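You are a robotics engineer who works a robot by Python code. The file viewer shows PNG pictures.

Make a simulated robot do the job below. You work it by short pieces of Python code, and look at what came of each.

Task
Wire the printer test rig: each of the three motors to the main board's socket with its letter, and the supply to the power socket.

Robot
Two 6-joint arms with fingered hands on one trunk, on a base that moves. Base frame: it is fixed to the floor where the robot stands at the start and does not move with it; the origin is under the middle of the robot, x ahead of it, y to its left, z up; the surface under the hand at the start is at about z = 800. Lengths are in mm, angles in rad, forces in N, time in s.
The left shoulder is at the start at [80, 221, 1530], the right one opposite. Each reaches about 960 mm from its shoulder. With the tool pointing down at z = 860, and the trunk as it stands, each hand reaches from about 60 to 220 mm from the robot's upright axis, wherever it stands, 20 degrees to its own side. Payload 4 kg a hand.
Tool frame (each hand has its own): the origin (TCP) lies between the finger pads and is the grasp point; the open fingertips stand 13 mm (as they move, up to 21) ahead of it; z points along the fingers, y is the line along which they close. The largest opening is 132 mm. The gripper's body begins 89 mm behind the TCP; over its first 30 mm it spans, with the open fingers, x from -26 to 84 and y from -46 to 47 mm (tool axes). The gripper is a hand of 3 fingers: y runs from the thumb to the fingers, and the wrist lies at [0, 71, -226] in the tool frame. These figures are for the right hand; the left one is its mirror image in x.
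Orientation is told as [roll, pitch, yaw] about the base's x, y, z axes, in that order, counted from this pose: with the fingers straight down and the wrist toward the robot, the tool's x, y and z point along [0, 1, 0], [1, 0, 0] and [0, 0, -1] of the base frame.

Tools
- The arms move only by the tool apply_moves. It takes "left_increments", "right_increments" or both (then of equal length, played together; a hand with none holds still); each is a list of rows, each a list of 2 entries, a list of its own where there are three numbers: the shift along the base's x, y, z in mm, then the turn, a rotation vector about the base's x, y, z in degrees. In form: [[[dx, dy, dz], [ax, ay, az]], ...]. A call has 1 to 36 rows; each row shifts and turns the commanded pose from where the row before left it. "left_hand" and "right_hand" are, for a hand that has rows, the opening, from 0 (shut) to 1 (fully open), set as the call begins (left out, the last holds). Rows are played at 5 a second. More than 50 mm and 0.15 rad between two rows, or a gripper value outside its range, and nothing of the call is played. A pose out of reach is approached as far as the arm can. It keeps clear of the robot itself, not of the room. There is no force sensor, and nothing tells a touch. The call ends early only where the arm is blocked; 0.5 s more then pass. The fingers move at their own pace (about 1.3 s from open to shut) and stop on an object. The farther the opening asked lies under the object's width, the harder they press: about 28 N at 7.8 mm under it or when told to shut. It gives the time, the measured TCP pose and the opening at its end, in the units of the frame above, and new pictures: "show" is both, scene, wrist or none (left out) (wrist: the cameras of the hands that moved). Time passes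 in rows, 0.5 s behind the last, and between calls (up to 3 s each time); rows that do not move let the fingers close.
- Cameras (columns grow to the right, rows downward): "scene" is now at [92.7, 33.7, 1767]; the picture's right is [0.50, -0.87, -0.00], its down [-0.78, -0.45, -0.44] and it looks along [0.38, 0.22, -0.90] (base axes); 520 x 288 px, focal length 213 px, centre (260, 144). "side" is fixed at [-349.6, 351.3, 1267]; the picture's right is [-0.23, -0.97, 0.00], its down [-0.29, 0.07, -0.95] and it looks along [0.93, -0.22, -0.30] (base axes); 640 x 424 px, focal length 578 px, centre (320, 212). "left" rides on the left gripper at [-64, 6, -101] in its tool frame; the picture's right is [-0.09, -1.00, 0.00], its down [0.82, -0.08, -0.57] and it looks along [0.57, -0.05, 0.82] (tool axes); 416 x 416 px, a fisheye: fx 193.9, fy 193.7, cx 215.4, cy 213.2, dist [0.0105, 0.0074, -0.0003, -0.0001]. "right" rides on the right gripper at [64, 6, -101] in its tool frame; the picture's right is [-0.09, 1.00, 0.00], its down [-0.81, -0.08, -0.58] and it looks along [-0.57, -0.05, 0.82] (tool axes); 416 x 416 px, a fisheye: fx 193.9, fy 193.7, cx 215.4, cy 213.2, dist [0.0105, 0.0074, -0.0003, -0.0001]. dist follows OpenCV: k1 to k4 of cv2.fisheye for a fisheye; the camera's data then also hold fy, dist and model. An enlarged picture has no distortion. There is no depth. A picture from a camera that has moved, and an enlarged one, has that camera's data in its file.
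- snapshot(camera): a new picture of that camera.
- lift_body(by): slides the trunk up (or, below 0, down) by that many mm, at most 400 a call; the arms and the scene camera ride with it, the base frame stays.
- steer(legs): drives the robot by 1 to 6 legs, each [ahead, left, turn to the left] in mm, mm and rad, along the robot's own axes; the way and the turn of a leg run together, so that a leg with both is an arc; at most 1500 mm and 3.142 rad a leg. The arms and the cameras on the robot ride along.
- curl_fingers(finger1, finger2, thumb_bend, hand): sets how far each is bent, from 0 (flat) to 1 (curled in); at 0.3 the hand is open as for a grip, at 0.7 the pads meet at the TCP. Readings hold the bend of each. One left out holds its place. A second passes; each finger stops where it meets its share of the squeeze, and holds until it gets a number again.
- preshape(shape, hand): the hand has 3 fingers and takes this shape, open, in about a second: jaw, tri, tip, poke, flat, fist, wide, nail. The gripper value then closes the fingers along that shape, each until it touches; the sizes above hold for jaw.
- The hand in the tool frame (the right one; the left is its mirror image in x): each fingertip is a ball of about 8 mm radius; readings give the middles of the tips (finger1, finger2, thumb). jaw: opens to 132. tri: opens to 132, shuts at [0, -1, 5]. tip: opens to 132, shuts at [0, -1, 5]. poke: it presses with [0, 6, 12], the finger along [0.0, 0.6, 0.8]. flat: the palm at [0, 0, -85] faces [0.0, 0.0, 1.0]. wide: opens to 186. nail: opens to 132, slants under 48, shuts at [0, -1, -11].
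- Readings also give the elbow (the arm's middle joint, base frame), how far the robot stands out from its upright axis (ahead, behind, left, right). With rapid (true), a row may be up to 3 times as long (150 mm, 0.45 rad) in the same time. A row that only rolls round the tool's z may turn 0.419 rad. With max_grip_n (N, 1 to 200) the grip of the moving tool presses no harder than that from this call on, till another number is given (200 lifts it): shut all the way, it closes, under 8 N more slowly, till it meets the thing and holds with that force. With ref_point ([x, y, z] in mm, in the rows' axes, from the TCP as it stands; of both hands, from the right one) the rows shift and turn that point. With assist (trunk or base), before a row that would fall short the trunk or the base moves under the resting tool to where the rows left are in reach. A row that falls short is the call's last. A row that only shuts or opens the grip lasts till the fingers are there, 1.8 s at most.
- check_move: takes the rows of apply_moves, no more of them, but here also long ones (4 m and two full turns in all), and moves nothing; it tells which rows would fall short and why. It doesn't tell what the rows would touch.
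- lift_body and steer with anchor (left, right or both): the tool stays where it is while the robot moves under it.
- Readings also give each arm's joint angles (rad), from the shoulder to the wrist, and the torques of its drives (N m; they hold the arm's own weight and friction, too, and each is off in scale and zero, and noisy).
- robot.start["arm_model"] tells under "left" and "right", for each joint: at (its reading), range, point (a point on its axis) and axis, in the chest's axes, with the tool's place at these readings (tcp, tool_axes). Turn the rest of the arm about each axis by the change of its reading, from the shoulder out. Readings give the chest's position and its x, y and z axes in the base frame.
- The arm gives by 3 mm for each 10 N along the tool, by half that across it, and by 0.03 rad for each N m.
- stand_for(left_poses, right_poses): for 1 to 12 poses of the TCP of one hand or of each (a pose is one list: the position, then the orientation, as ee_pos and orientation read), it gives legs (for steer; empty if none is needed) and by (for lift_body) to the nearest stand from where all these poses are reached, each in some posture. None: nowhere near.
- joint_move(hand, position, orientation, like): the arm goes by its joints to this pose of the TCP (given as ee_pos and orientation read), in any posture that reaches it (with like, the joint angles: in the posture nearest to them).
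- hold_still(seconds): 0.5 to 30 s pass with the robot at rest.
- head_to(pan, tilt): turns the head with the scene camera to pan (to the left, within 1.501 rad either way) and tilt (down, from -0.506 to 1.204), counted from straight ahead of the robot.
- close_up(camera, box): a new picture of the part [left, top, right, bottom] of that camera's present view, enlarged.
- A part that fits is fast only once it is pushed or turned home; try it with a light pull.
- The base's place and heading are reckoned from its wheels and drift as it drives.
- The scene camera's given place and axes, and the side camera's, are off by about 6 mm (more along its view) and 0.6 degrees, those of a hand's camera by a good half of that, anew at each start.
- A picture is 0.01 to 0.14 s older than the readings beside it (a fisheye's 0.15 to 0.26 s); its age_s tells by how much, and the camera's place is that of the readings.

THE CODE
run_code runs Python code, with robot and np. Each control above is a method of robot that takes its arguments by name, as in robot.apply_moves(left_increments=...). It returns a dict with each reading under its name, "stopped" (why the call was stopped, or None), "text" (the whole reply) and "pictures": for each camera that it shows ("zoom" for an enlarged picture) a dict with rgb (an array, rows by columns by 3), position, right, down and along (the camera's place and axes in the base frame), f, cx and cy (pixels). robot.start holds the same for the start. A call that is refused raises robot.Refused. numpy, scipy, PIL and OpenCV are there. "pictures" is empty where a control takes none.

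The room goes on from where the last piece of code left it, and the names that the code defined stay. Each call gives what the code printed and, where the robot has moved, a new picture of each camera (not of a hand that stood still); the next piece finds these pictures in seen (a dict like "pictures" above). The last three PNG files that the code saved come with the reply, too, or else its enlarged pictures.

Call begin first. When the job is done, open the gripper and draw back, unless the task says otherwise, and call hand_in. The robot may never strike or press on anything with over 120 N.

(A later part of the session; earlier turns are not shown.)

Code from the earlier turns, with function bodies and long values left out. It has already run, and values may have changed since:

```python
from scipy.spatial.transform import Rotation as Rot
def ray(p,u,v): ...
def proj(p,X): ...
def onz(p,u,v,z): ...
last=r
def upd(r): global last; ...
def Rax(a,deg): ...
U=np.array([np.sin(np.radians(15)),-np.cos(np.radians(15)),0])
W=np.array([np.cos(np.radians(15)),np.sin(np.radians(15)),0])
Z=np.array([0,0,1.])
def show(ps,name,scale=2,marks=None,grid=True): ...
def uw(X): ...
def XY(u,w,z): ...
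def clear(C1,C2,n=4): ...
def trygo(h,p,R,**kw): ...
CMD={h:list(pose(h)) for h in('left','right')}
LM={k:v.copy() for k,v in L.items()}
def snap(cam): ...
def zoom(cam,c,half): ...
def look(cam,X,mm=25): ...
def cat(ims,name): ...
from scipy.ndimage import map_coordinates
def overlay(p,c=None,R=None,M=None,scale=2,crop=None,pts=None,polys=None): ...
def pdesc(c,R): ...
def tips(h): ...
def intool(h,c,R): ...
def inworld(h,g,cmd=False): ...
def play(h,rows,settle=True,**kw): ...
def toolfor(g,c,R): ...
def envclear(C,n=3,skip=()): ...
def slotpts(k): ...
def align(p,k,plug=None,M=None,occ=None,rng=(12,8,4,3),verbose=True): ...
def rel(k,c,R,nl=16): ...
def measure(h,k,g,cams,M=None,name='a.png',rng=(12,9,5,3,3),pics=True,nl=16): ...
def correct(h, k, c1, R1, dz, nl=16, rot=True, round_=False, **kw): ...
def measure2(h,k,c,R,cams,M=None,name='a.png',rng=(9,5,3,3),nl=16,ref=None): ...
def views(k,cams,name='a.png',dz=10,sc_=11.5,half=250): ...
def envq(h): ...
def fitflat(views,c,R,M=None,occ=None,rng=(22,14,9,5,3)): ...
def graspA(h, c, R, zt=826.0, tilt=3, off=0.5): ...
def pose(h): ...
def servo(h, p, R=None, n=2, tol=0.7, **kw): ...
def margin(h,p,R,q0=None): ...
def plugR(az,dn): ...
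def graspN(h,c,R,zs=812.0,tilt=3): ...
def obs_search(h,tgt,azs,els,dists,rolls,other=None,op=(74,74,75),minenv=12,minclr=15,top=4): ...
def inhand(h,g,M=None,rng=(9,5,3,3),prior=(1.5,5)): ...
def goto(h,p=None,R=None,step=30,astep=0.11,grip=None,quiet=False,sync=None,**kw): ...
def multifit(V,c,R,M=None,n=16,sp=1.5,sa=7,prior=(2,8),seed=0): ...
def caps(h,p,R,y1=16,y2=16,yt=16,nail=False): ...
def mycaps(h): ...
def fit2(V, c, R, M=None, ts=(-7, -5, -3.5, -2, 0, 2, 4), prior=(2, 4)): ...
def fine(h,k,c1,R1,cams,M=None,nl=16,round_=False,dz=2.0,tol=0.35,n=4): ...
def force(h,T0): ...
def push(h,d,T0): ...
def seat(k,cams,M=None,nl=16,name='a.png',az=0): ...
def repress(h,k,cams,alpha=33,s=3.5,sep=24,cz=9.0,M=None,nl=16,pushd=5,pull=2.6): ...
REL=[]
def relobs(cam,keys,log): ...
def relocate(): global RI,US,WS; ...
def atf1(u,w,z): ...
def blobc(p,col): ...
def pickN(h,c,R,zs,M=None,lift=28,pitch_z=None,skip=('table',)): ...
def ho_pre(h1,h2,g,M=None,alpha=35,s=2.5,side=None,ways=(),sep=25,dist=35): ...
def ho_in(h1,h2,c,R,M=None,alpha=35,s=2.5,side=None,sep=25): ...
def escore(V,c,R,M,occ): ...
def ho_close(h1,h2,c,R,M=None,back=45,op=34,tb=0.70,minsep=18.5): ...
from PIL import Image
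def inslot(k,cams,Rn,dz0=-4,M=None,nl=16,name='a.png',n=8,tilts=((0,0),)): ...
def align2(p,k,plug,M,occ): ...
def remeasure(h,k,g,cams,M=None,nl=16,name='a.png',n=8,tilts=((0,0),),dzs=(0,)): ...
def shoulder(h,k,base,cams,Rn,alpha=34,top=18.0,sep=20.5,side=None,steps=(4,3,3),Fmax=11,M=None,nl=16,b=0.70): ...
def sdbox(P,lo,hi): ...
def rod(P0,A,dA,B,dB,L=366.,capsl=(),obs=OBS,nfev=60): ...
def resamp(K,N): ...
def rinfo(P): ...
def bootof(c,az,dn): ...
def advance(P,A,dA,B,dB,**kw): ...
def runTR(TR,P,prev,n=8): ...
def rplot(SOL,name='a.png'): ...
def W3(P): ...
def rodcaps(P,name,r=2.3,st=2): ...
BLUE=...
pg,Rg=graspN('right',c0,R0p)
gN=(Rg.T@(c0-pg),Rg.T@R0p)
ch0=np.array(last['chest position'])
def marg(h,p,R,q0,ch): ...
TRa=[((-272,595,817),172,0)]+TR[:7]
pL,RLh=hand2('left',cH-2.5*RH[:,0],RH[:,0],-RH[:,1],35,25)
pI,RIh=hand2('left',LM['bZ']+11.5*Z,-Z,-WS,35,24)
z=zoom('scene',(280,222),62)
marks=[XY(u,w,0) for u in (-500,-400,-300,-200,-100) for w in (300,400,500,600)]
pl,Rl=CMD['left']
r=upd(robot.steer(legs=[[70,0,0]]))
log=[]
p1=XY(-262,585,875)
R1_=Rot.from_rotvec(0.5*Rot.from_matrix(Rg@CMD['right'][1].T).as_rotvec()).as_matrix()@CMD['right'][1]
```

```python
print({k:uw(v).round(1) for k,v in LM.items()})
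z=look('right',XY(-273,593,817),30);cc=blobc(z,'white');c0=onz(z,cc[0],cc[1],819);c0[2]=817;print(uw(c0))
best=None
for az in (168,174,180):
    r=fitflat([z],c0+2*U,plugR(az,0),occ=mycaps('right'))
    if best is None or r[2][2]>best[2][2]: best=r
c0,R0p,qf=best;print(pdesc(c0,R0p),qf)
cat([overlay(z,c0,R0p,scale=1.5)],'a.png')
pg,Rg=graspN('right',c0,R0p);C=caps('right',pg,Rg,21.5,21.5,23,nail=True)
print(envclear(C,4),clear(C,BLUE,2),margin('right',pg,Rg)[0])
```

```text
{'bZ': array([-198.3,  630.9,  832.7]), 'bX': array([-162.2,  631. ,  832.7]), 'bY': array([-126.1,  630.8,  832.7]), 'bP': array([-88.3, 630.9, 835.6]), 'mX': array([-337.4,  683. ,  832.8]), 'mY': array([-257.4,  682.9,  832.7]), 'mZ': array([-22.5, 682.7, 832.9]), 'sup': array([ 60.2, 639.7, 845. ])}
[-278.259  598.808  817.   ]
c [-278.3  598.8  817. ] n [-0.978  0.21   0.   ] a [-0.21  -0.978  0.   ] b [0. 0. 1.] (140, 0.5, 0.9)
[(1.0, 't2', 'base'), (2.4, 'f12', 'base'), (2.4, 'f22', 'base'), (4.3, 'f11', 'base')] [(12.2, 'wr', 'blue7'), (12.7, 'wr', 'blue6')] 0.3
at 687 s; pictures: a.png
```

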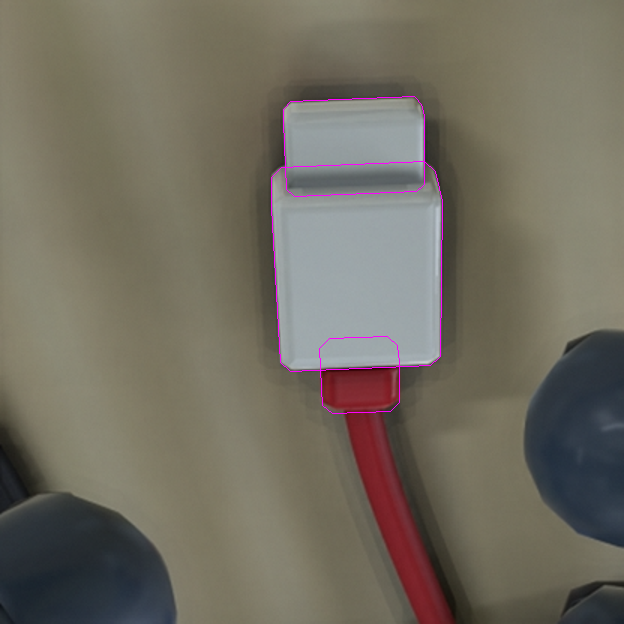

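```python
gR=pickN('right',c0,R0p,812.0,lift=6)
```

```text
env [(1.0, 't2', 'base'), (2.3, 'f22', 'base'), (2.4, 'f12', 'base')]
right servo at [-278.7  599.3  814.8] err [-0.6 -0.6 -0.6] q [-0.36  0.45  0.    0.73  0.33 -1.74  0.52]
c [-277.9  598.3  817. ] n [-0.978  0.209  0.   ] a [-0.209 -0.978  0.   ] b [0. 0. 1.] (148, 0.04, 0.99)
  z 811.1 lag 0.2 F 2.5
  z 810.7 lag 1.1 F 4.2
tips [array([ 13.1, -22.4,   6. ]), array([-11. , -22.2,   5.7]), array([-0.2, 22.3,  4.6])]
held c [-278.4  598.3  822.4] n [-0.999  0.053  0.012] a [-0.052 -0.998  0.028] b [0.013 0.027 1.   ] (109, 0.04, 0.95, 0.81) [ 0.3 -0.8 -6.7] [[12.1, 12.0, -11.4], [-12.4, 14.0, -11.6], [-0.3, -15.7, -12.5]]
at 698 s; pictures: scene, right, side, a.png
```

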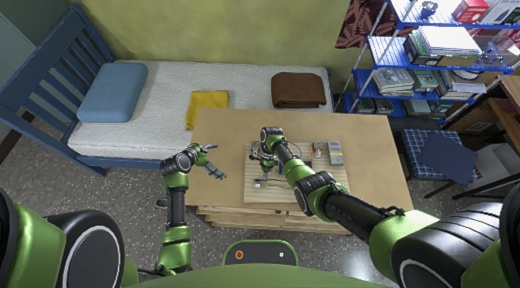

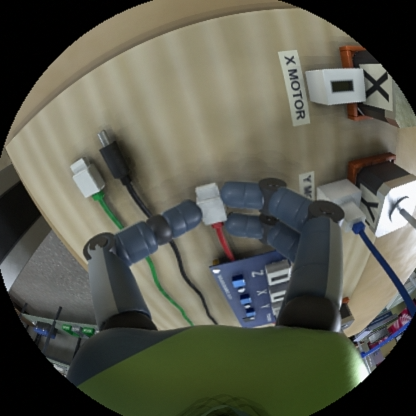

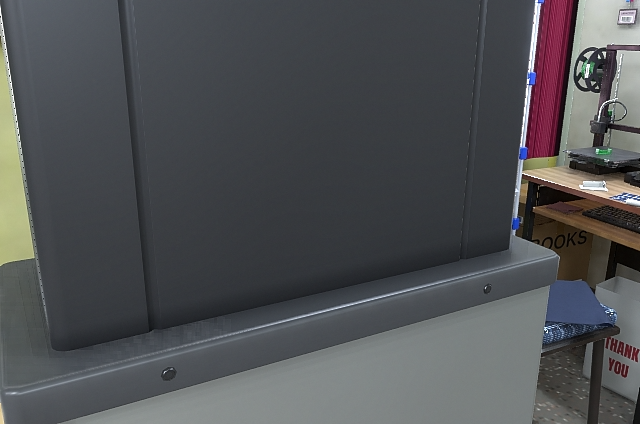

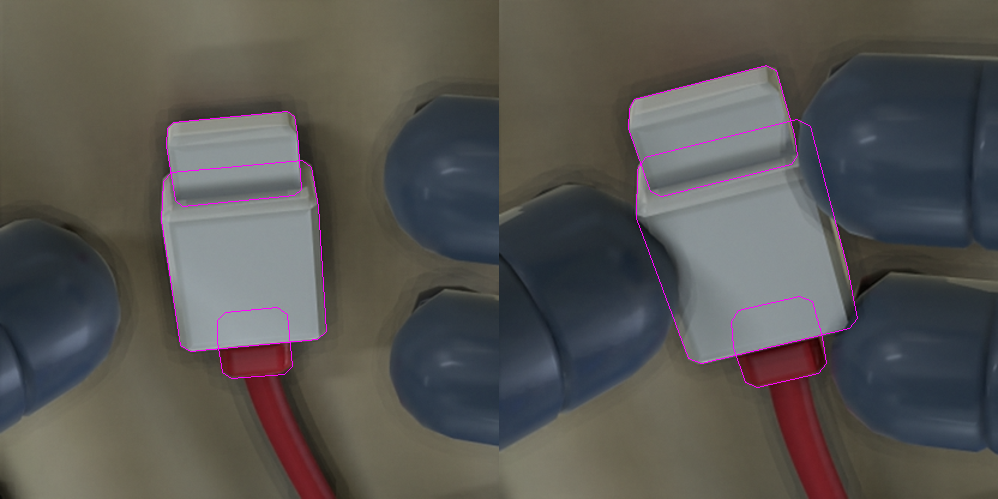

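```python
def track(h,g,M=None,n=6,quiet=False):
    cc,RR=inworld(h,g);z2=look(h,cc,24);cc,RR,qf=multifit([z2],cc,RR,M,n=n,sp=0.8,sa=5);g2=intool(h,cc,RR)
    if not quiet: print(pdesc(cc,RR),qf,g2[0].round(1),'rot in hand',np.degrees(Rot.from_matrix(g2[1]@gN[1].T).as_rotvec()).round(0),last[h+'_fingertips'])
    return g2,overlay(z2,cc,RR,M,scale=0.9)
def mzview(): 
    s=snap('scene');z=zoom('scene',proj(s,XY(-35,670,850)),43);return Image.fromarray(z['rgb']).resize((520,288))
ims=[];mz=[mzview()]
for du in (-22,-20):
    goto('right',CMD['right'][0]+du*U+2*W+2*Z,step=4,quiet=True,sync=False)
    gR,im=track('right',gR);ims.append(im);mz.append(mzview())
cat(ims,'a.png');cat(mz,'b.png')
```

```text
c [-302.4  601.2  824.1] n [-0.999  0.047  0.009] a [-0.047 -0.999  0.026] b [0.01  0.026 1.   ] (101, 0.09, 0.94, 0.8) [ 0.3 -0.7 -6.8] rot in hand [ 1.  1. -9.] [[12.1, 12.0, -11.4], [-12.4, 14.0, -11.6], [-0.3, -15.7, -12.5]]
c [-321.2  602.8  824.6] n [-0.999  0.036  0.001] a [-0.036 -0.999  0.032] b [0.003 0.032 0.999] (103, 0.04, 0.94, 0.8) [ 0.2 -0.6 -6.9] rot in hand [  2.   0. -10.] [[12.1, 12.0, -11.4], [-12.4, 14.0, -11.6], [-0.3, -15.7, -12.5]]
at 702 s; pictures: scene, right, side, a.png, b.png
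```

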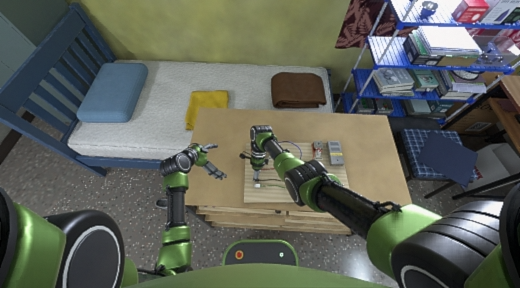

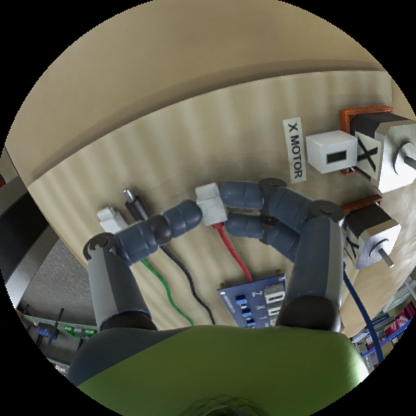

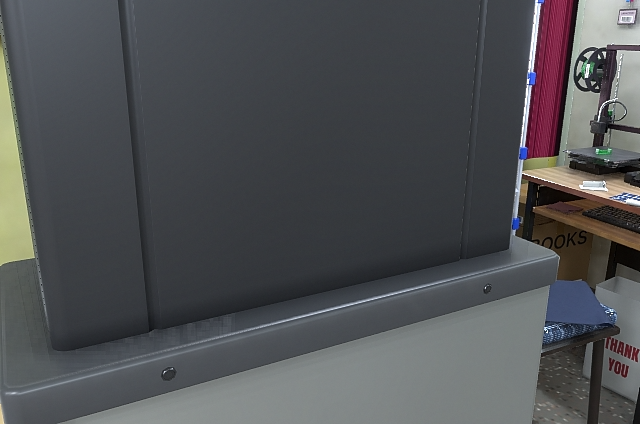

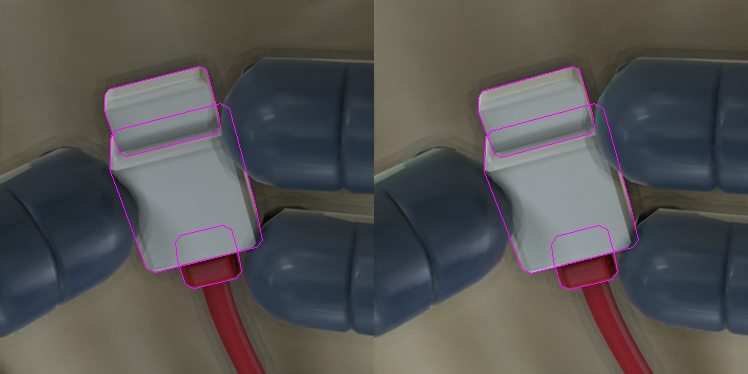

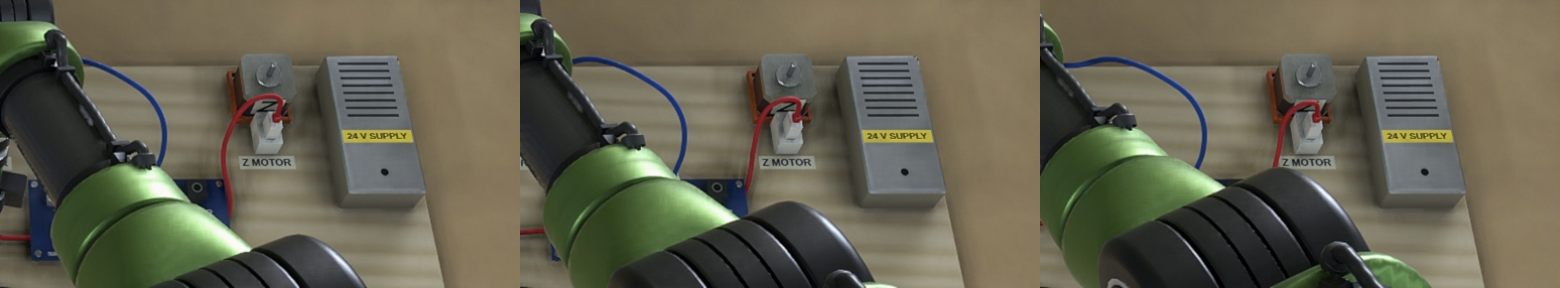

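```python
ims=[];mz=[]
goto('right',CMD['right'][0]-14*U+2*W+3*Z,step=4,quiet=True,sync=False)
gR,im=track('right',gR);ims.append(im);mz.append(mzview())
def moveplug(h,g,tr,step=8,astep=0.07):
    p,Rt=toolfor(g,XY(*tr[0]),plugR(tr[1],tr[2]))
    print(tr,'margin',margin(h,p,Rt)[0],envclear(caps(h,p,Rt,14,14,15,nail=True),1),clear(caps(h,p,Rt,14,14,15,nail=True),BLUE,1))
    return trygo(h,p,Rt,step=step,astep=astep,quiet=True,sync=False)
for tr in [((-329,590,834),205,0),((-309,574,840),235,5)]:
    if not moveplug('right',gR,tr): break
    gR,im=track('right',gR);ims.append(im);mz.append(mzview())
cat(ims,'a.png');cat(mz,'b.png')
show([look('left',XY(-260,600,830),90)],'c.png',scale=2,grid=False)
```

```text
c [-334.3  605.8  827.9] n [-1.     0.025 -0.003] a [-0.026 -0.999  0.032] b [-0.002  0.032  0.999] (90, 0.02, 0.98, 0.78) [-0.1 -0.2 -6.7] rot in hand [  2.   0. -10.] [[12.1, 12.0, -11.4], [-12.0, 14.1, -9.9], [-0.3, -15.7, -12.5]]
((-329, 590, 834), 205, 0) margin 0.23 [(17.9, 't2', 'base')] [(71.2, 'f20', 'plugmY')]
c [-329.1  591.1  833.8] n [-0.918 -0.398 -0.008] a [ 0.397 -0.918  0.014] b [-0.013  0.01   1.   ] (99, 0.09, 0.97, 0.79) [ 0.2 -0.5 -6.6] rot in hand [ 2. -0. -9.] [[12.1, 12.7, -11.4], [-12.0, 14.1, -9.9], [-0.3, -15.7, -12.5]]
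((-309, 574, 840), 235, 5) margin 0.15 [(23.7, 't2', 'base')] [(87.9, 'f21', 'plugmY')]
c [-309.9  574.3  840.1] n [-0.56  -0.828 -0.033] a [ 0.829 -0.559 -0.02 ] b [-0.002 -0.038  0.999] (97, 0.08, 0.88, 0.78) [ 0.5 -0.4 -6.5] rot in hand [ 1.  3. -9.] [[12.4, 12.0, -11.9], [-12.0, 14.1, -9.9], [-0.3, -15.7, -12.5]]
at 709 s; pictures: scene, right, side, a.png, b.png, c.png
```

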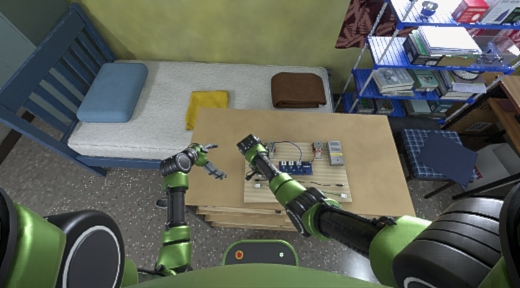

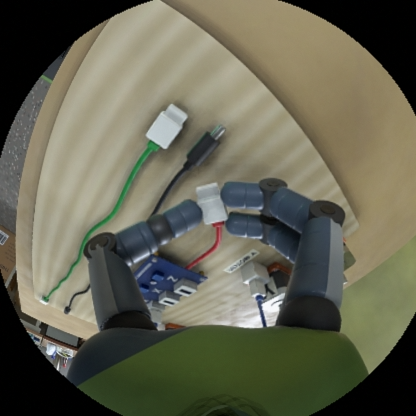

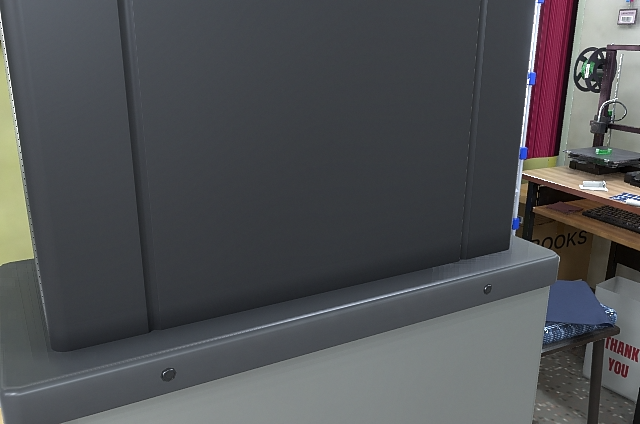

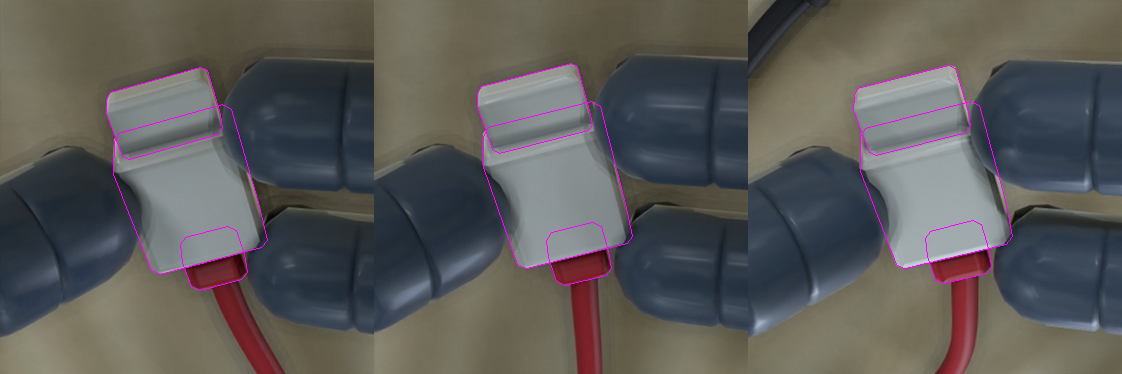

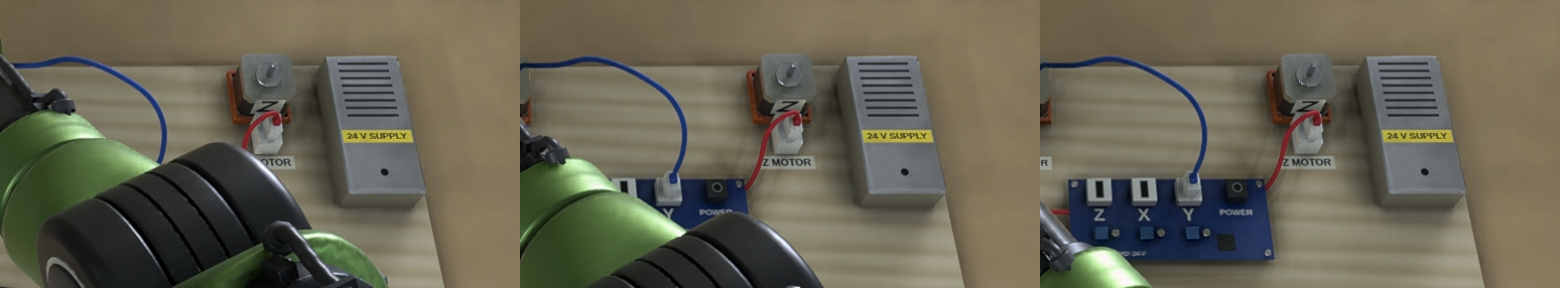

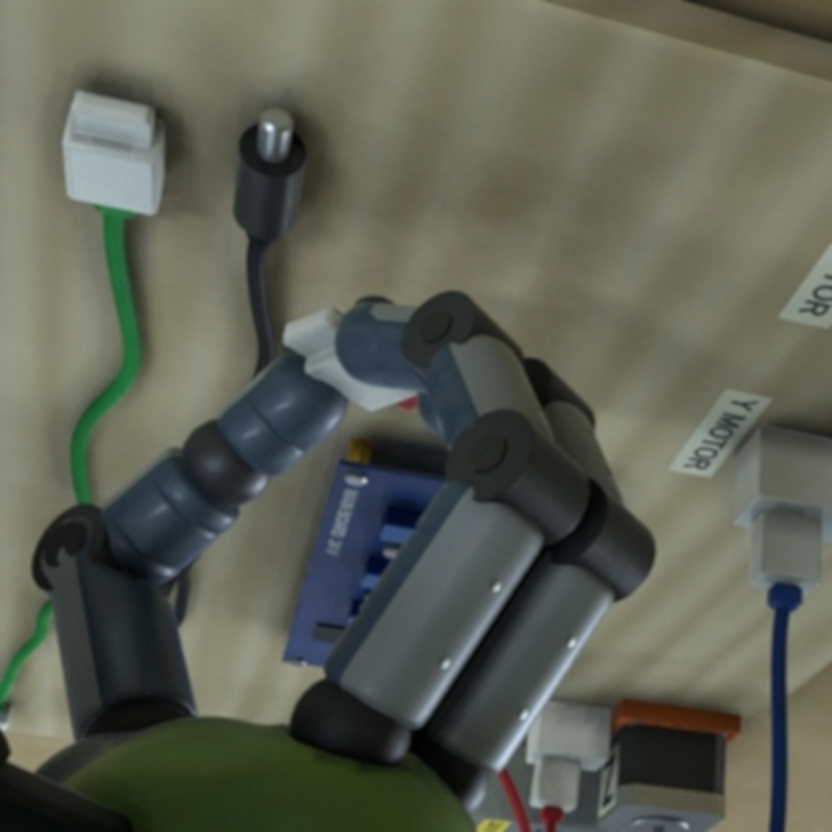

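```python
ims=[];mz=[]
for tr in [((-281,574,844),265,15),((-256,580,848),290,30),((-238,591,850),312,45)]:
    if not moveplug('right',gR,tr): break
    gR,im=track('right',gR);ims.append(im);mz.append(mzview())
    if np.degrees(np.linalg.norm(Rot.from_matrix(gR[1]@gN[1].T).as_rotvec()))>25: break
cat(ims,'a.png');cat(mz,'b.png')
show([look('left',XY(-245,605,845),70)],'c.png',scale=2,grid=False)
```

```text
((-281, 574, 844), 265, 15) margin 0.33 [(26.3, 'f12', 'base')] [(88.0, 'f22', 'plugmY')]
c [-280.4  573.7  844.2] n [-0.088 -0.961 -0.262] a [ 0.995 -0.099  0.03 ] b [-0.055 -0.257  0.965] (93, 0.4, 0.86, 0.72) [ 0.5 -0.5 -6.2] rot in hand [ 3.  3. -9.] [[11.5, 12.8, -10.3], [-12.0, 14.1, -9.9], [-0.3, -15.7, -12.5]]
((-256, 580, 848), 290, 30) margin 0.83 [(21.6, 't1', 'pcbparts')] [(68.0, 't0', 'plugbY')]
c [-254.3  582.3  848.6] n [ 0.314 -0.81  -0.495] a [ 0.927  0.375 -0.026] b [ 0.207 -0.451  0.868] (95, 0.44, 0.85, 0.65) [-0.1 -0.5 -5.3] rot in hand [  1.   3. -10.] [[11.5, 12.8, -10.3], [-12.0, 14.1, -9.9], [-0.3, -15.7, -12.5]]
((-238, 591, 850), 312, 45) margin 0.93 [(15.7, 't1', 'pcbparts')] [(37.7, 't0', 'plugbY')]
c [-236.8  592.2  849.7] n [ 0.503 -0.532 -0.681] a [0.748 0.663 0.034] b [ 0.434 -0.526  0.732] (94, 0.41, 0.84, 0.68) [ 0.4 -0.5 -5. ] rot in hand [  2.   5. -11.] [[11.5, 12.8, -10.3], [-12.0, 14.1, -9.9], [-0.3, -15.7, -12.5]]
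at 718 s; pictures: scene, right, side, a.png, b.png, c.png
```

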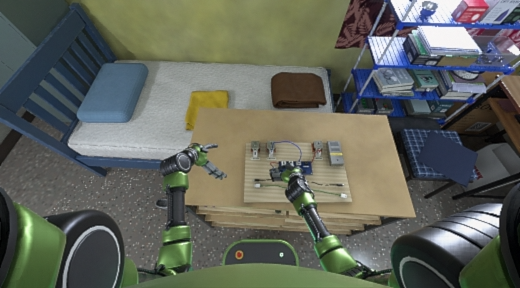

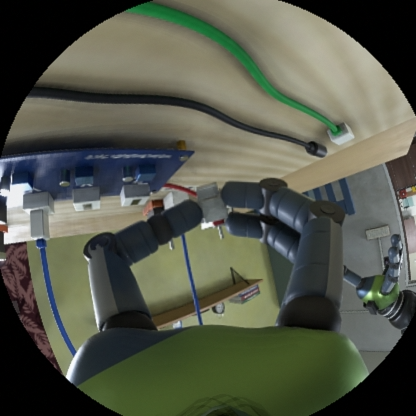

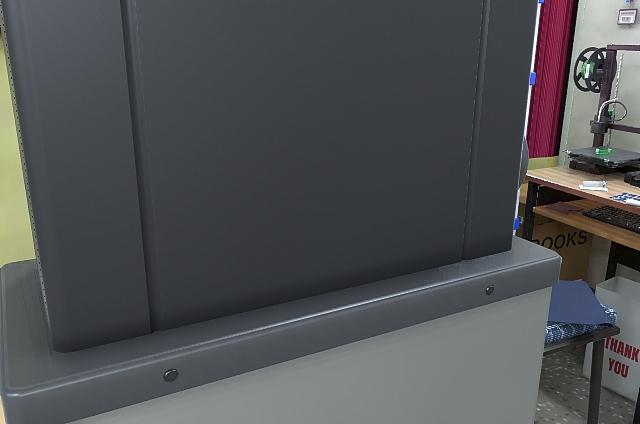

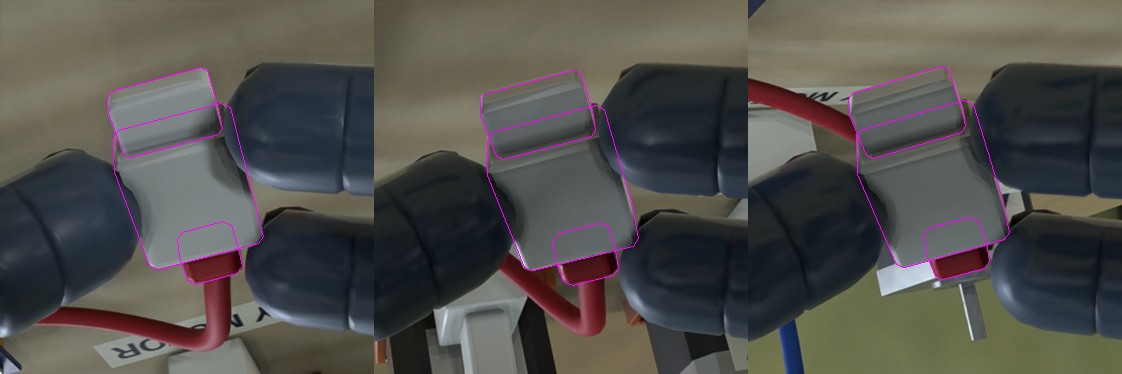

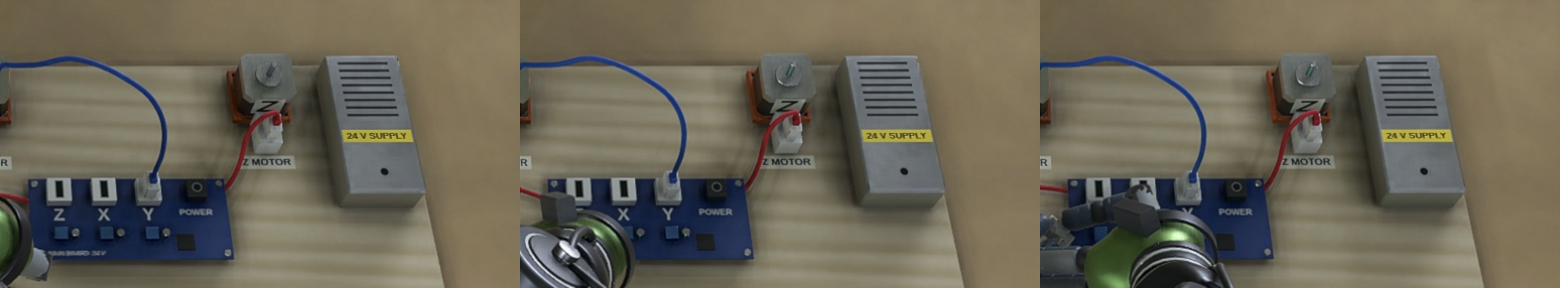

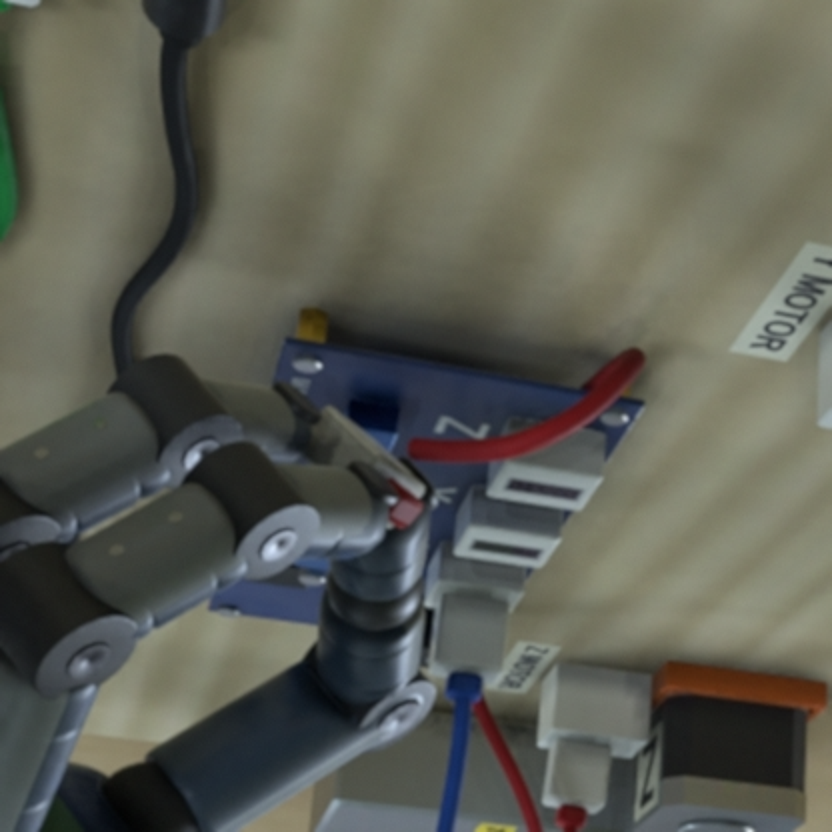

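```python
c,R=inworld('right',gR)
zl=look('left',c-10*R[:,0],25);zr=look('right',c-5*R[:,0],40)
cat([overlay(zl,c,R,scale=1.5),overlay(zr,c,R,scale=1.5)],'a.png')
s=snap('scene');z=zoom('scene',proj(s,c),43);show([z],'b.png',scale=2,grid=False)
```

```text
at 718 s; pictures: a.png, b.png
```

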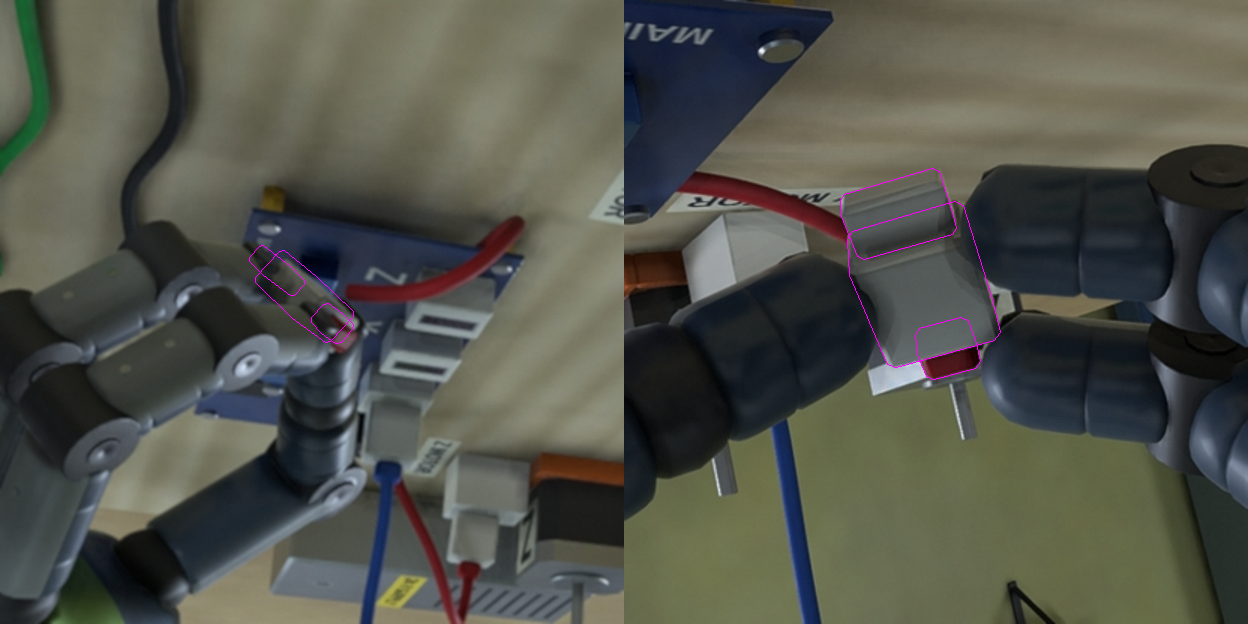

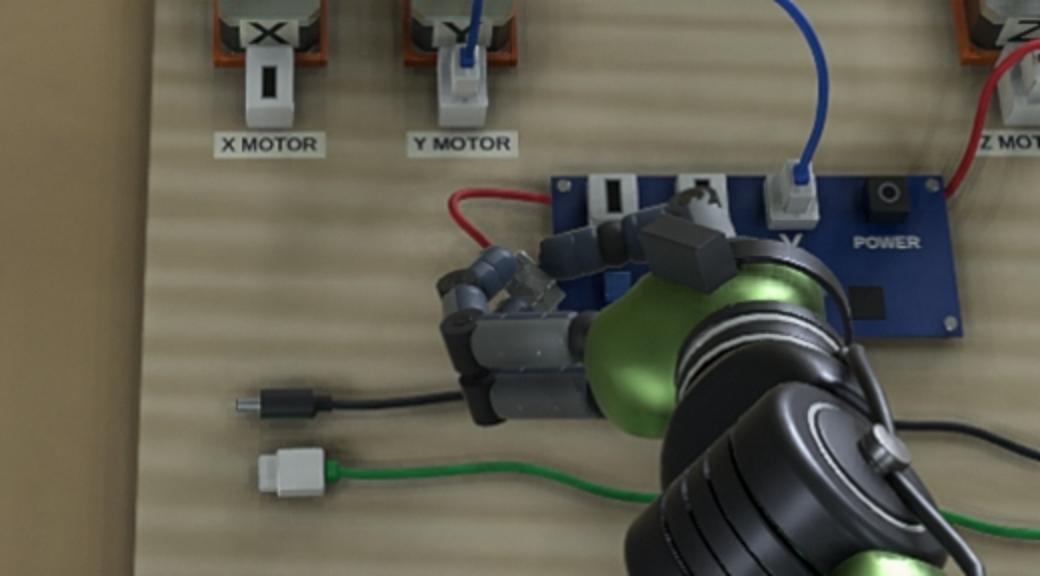

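```python
zs=z
def redmask(p):
    im=p['rgb'].astype(float);return (im[...,0]>1.9*im[...,1])&(im[...,0]>1.7*im[...,2])&(im[...,0]>45)
ms=redmask(zs);mr=redmask(zr)
from scipy.ndimage import distance_transform_edt as edt
Ds=edt(~ms)-edt(ms);Dr=edt(~mr)-edt(mr)
for (x,y) in [(352,293),(380,293),(410,291),(445,280),(480,262),(505,240),(516,224)]:
    d=ray(zl,x/1.5,y/1.5);out=[]
    for t in np.arange(280,420,1.):
        X=zl['position']+t*d;u,v=proj(zs,X);u2,v2=proj(zr,X)
        if 0<=u<519 and 0<=v<287: out.append((map_coordinates(Ds,[[v],[u]],order=1)[0],t,X,(u*2,v*2),(624+u2*1.5,v2*1.5)))
    o=min(out,key=lambda a:a[0]);print((x,y),round(o[0],1),uw(o[2]).round(1),'plug frame',(R.T@(o[2]-c)).round(1),np.round(o[3]),np.round(o[4]))
d=ray(zl,352/1.5,293/1.5)
for t in np.arange(335,375,4.):
    X=zl['position']+t*d;u2,v2=proj(zr,X);print(t,uw(X).round(1),(R.T@(X-c)).round(1),np.round(proj(zs,X)*2),np.round([624+u2*1.5,v2*1.5]))
```

```text
(352, 293) 8.0 [-251.8  601.1  853.4] plug frame [-14.9  -5.1  -8.4] [483. 262.] [979. 317.]
(380, 293) 1.1 [-251.1  607.6  852. ] plug frame [-17.   -0.4 -12.6] [484. 248.] [949. 318.]
(410, 291) -1.8 [-254.5  613.8  851.8] plug frame [-21.9   1.2 -17.5] [475. 233.] [944. 324.]
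(445, 280) -1.8 [-259.9  620.6  850.1] plug frame [-27.    1.6 -24.6] [460. 219.] [945. 320.]
(480, 262) -1.7 [-262.5  627.8  845.3] plug frame [-29.    4.2 -33.1] [453. 207.] [929. 302.]
(505, 240) -1.8 [-262.5  633.3  838.7] plug frame [-27.4   7.7 -40.8] [452. 202.] [905. 275.]
(516, 224) -1.9 [-262.1  635.8  833.9] plug frame [-25.2   9.4 -45.5] [452. 201.] [891. 255.]
335.0 [-287.2  596.2  869. ] [-40.7 -34.3  -9.8] [392. 258.] [1183.  378.]
339.0 [-283.5  596.8  867.4] [-38.  -31.3  -9.7] [402. 258.] [1164.  372.]
343.0 [-279.9  597.3  865.8] [-35.4 -28.3  -9.5] [411. 258.] [1144.  366.]
347.0 [-276.3  597.8  864.2] [-32.7 -25.3  -9.4] [420. 259.] [1125.  360.]
351.0 [-272.6  598.3  862.6] [-30.1 -22.3  -9.2] [430. 259.] [1104.  354.]
355.0 [-269.   598.8  861. ] [-27.4 -19.4  -9.1] [439. 260.] [1083.  348.]
359.0 [-265.4  599.3  859.4] [-24.8 -16.4  -9. ] [448. 260.] [1062.  342.]
363.0 [-261.7  599.8  857.8] [-22.2 -13.4  -8.8] [458. 261.] [1041.  335.]
367.0 [-258.1  600.3  856.2] [-19.5 -10.4  -8.7] [467. 261.] [1019.  329.]
371.0 [-254.5  600.8  854.6] [-16.9  -7.4  -8.5] [476. 262.] [996. 322.]
at 718 s; pictures: none, as the robot has not moved
```

```python
ims=[]
for tr in [((-247,585,849),301,37),((-256,580,848),290,30)]:
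    moveplug('right',gR,tr)
    c,R=inworld('right',gR)
    zl=look('left',c-10*R[:,0],25);zr=look('right',c-5*R[:,0],40)
    ims.append([overlay(zl,scale=1.5),overlay(zr,scale=1.5)])
cat(ims[0],'a.png');cat(ims[1],'b.png')
```

```text
((-247, 585, 849), 301, 37) margin 0.96 [(17.6, 't1', 'pcbparts')] [(52.3, 't0', 'plugbY')]
((-256, 580, 848), 290, 30) margin 0.84 [(21.8, 't1', 'pcbparts')] [(69.6, 't0', 'plugbY')]
at 722 s; pictures: scene, right, side, a.png, b.png
```

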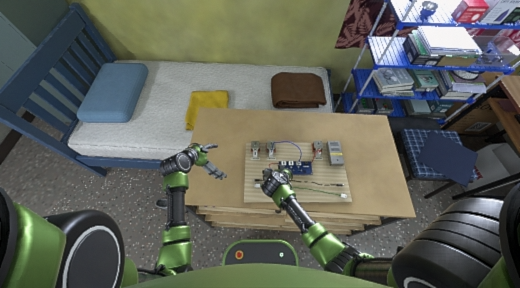

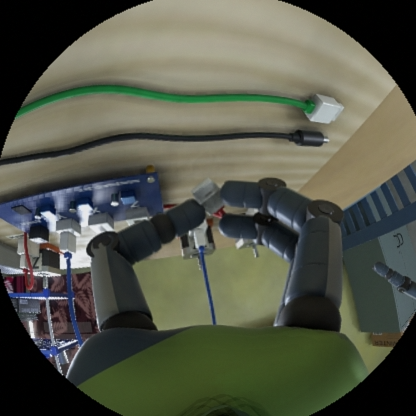

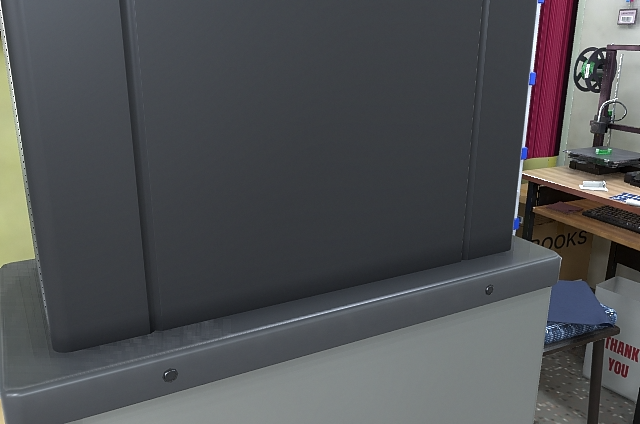

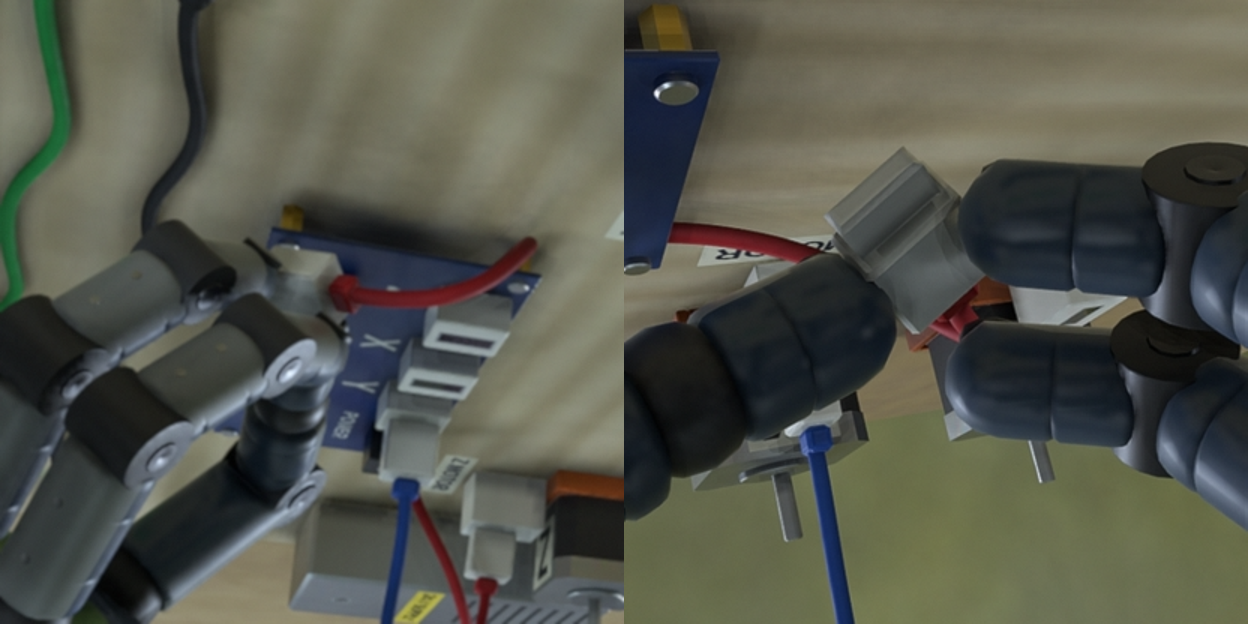

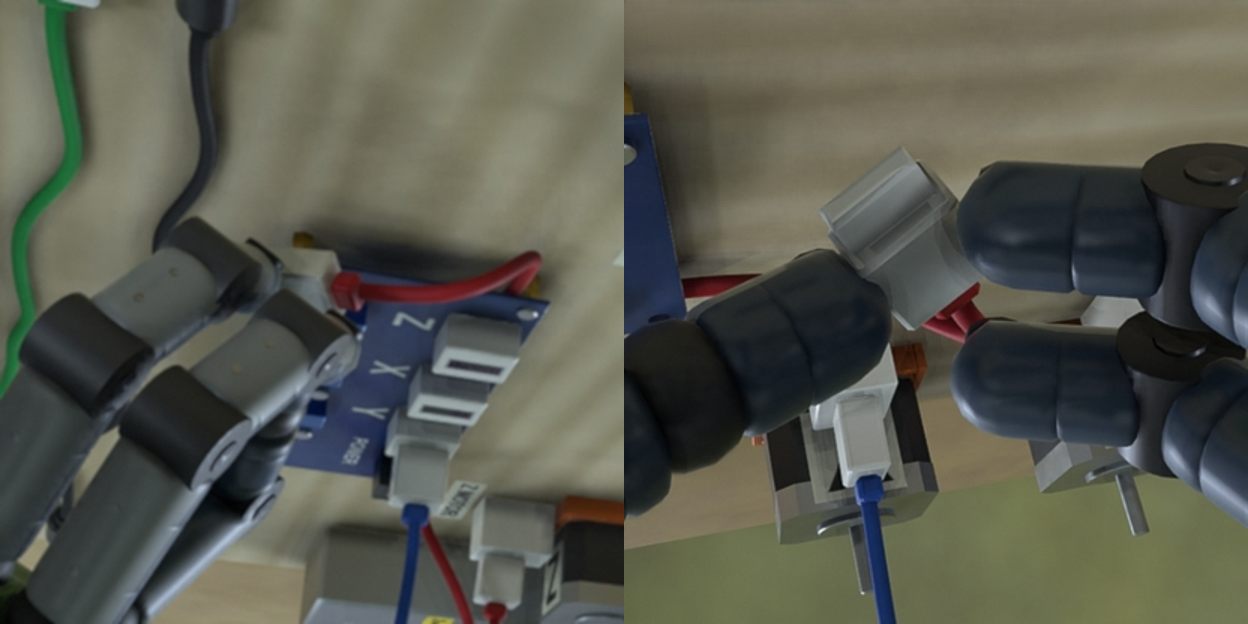

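```python
c,R=inworld('right',gR);zl=look('left',c,22);zr=look('right',c,24);best=[]
pr,Rr=pose('right')
for yaw in (15,25,35):
  for pit in (-35,-20):
    for rol in (-15,10):
        R0=Rax(R[:,2],yaw)@Rax(R[:,1],pit)@Rax(R[:,0],rol)@R
        r=multifit([zl,zr],c+2*R[:,0],R0,n=4,sp=1.5,sa=6);best.append((r[2][-1],yaw,pit,rol,r))
best.sort(key=lambda t:-t[0])
for b in best[:4]: print(b[:4],pdesc(*b[4][:2]),b[4][2])
c1,R1,_=best[0][4]
print([(R1.T@(x-c1)).round(1) for x in tips('right')],last['right_fingertips'])
cat([overlay(zl,c1,R1,scale=1.5),overlay(zr,c1,R1,scale=1.5)],'a.png')
```

```text
(0.6, 15, -20, -15) c [-254.1  578.3  844.8] n [ 0.454 -0.89  -0.036] a [0.834 0.41  0.37 ] b [-0.315 -0.198  0.928] (102, 0.57, 0.69, 0.6)
(0.6, 15, -20, 10) c [-254.1  578.2  844.8] n [ 0.453 -0.891 -0.036] a [0.833 0.409 0.373] b [-0.318 -0.199  0.927] (102, 0.51, 0.7, 0.6)
(0.53, 15, -35, 10) c [-253.   580.9  847.2] n [ 0.1   -0.96   0.262] a [0.883 0.207 0.422] b [-0.459  0.189  0.868] (75, 0.71, 0.61, 0.53)
(0.52, 25, -20, 10) c [-257.8  581.8  845.1] n [ 0.728 -0.626 -0.279] a [0.673 0.73  0.116] b [ 0.131 -0.272  0.953] (76, 0.75, 0.66, 0.52)
[array([  7.7, -11.6,   9.4]), array([-10.1,   2.1,  18.9]), array([ 5.2, 15.6,  0.7])] [[11.8, 12.0, -10.4], [-12.4, 9.6, -12.4], [0.7, -14.4, -11.2]]
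at 722 s; pictures: a.png
```

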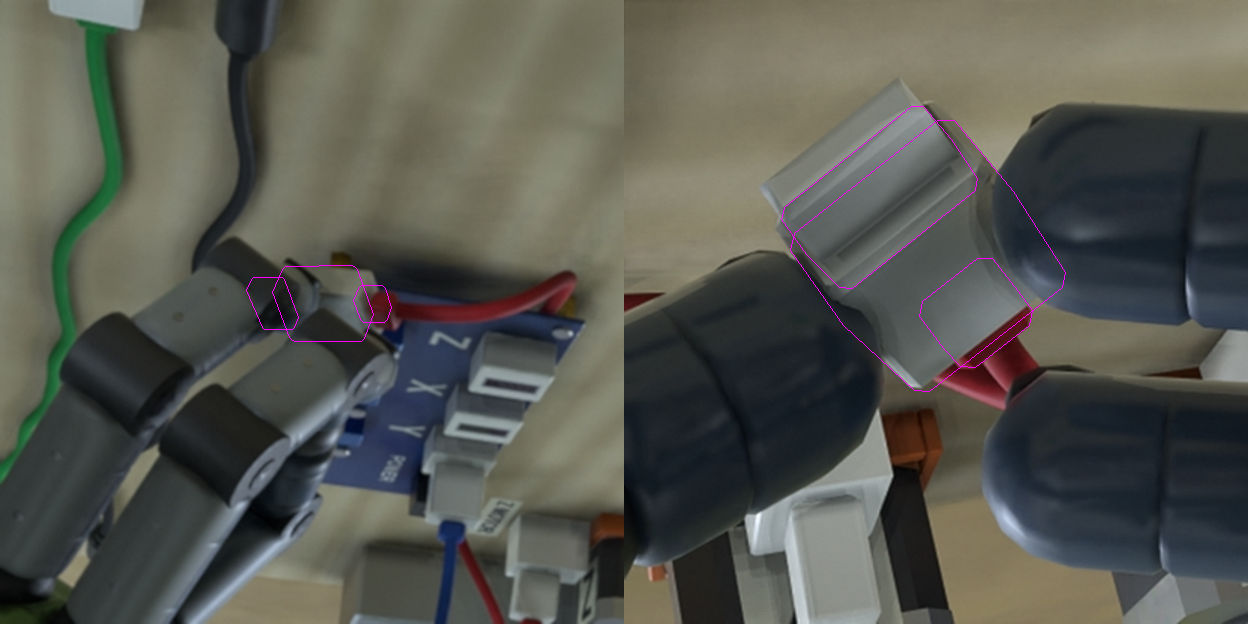

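```python
ims=[]
for tr in [((-279,576,843),262,12),((-305,580,838),228,2),((-322,598,830),192,0)]:
    if not moveplug('right',gR,tr): break
    c,R=inworld('right',gR);ims.append(overlay(look('right',c,26),scale=0.9))
cat(ims,'a.png');show([look('left',c,40)],'b.png',scale=1.5,grid=False)
print(last['right_fingertips'])
```

```text
((-279, 576, 843), 262, 12) margin 0.3 [(27.3, 'f12', 'base')] [(84.8, 'f22', 'plugmY')]
((-305, 580, 838), 228, 2) margin 0.14 [(23.2, 't2', 'base')] [(75.8, 'f21', 'plugmY')]
((-322, 598, 830), 192, 0) margin 0.28 [(15.3, 't2', 'base')] [(55.5, 'f21', 'plugmY')]
[[11.8, 12.0, -10.4], [-12.4, 9.6, -12.4], [0.7, -14.4, -11.2]]
at 735 s; pictures: scene, right, side, a.png, b.png
```

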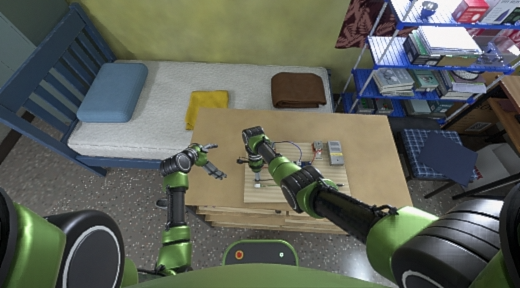

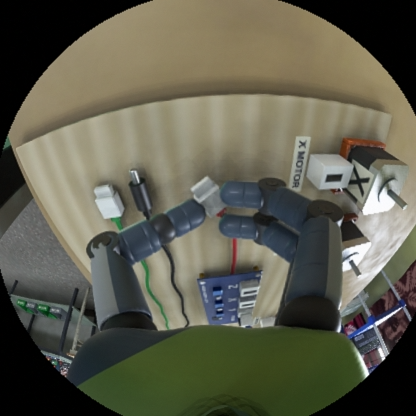

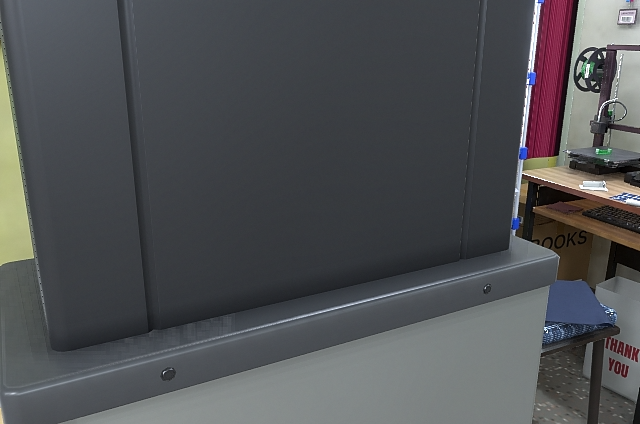

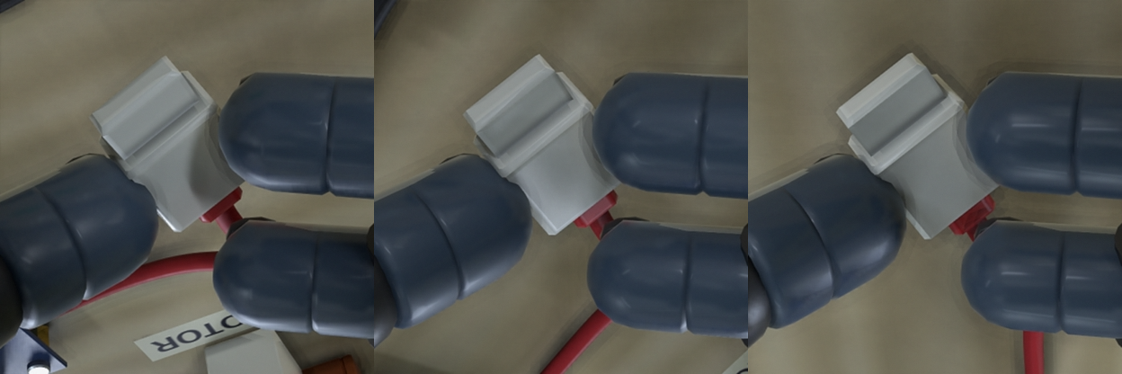

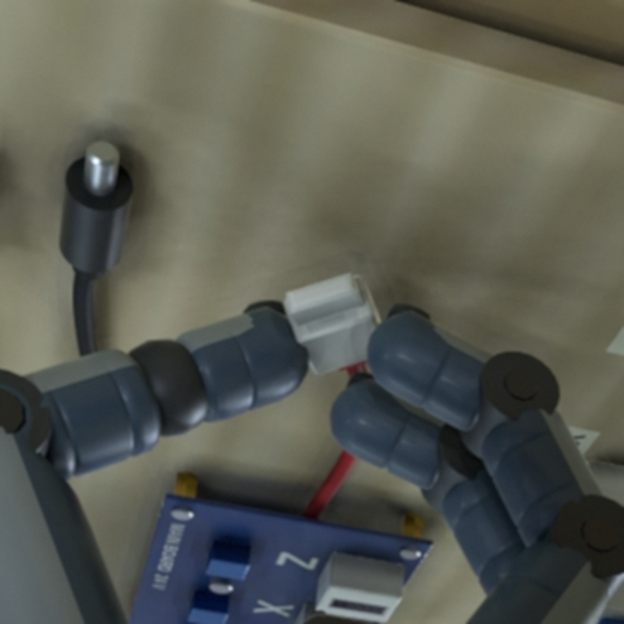

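```python
moveplug('right',gR,((-322,603,821.5),172,0),step=4)
play('right',[[[0,0,0],[0,0,0]]]*3,right_hand=29/132,max_grip_n=200)
goto('right',CMD['right'][0]+24*Z,step=8,quiet=True,sync=False)
def findflat(h,X,azs,M=None,zc=817,name='a.png'):
    z=look(h,X,32);cc=blobc(z,'white');c0=onz(z,cc[0],cc[1],zc+2);c0[2]=zc;best=None
    for az in azs:
        R0=plugR(az,0);r=fitflat([z],c0-2*R0[:,0],R0,M,occ=mycaps(h))
        if best is None or r[2][2]*r[2][0]>best[2][2]*best[2][0]: best=r
    c0,R0p,qf=best;print(pdesc(c0,R0p),qf)
    cat([overlay(z,c0,R0p,M,scale=1.5)],name);return c0,R0p
c0,R0p=findflat('right',XY(-322,603,817),(175,185,195,205,215))
cat([mzview()],'b.png')
```

```text
((-322, 603, 821.5), 172, 0) margin 0.4 [(6.8, 't2', 'base')] [(42.2, 'f20', 'plugmY')]
c [-316.2  607.2  817. ] n [-0.769 -0.639  0.   ] a [ 0.639 -0.769  0.   ] b [0. 0. 1.] (124, 1.71, 0.49)
at 746 s; pictures: scene, right, side, a.png, b.png
```

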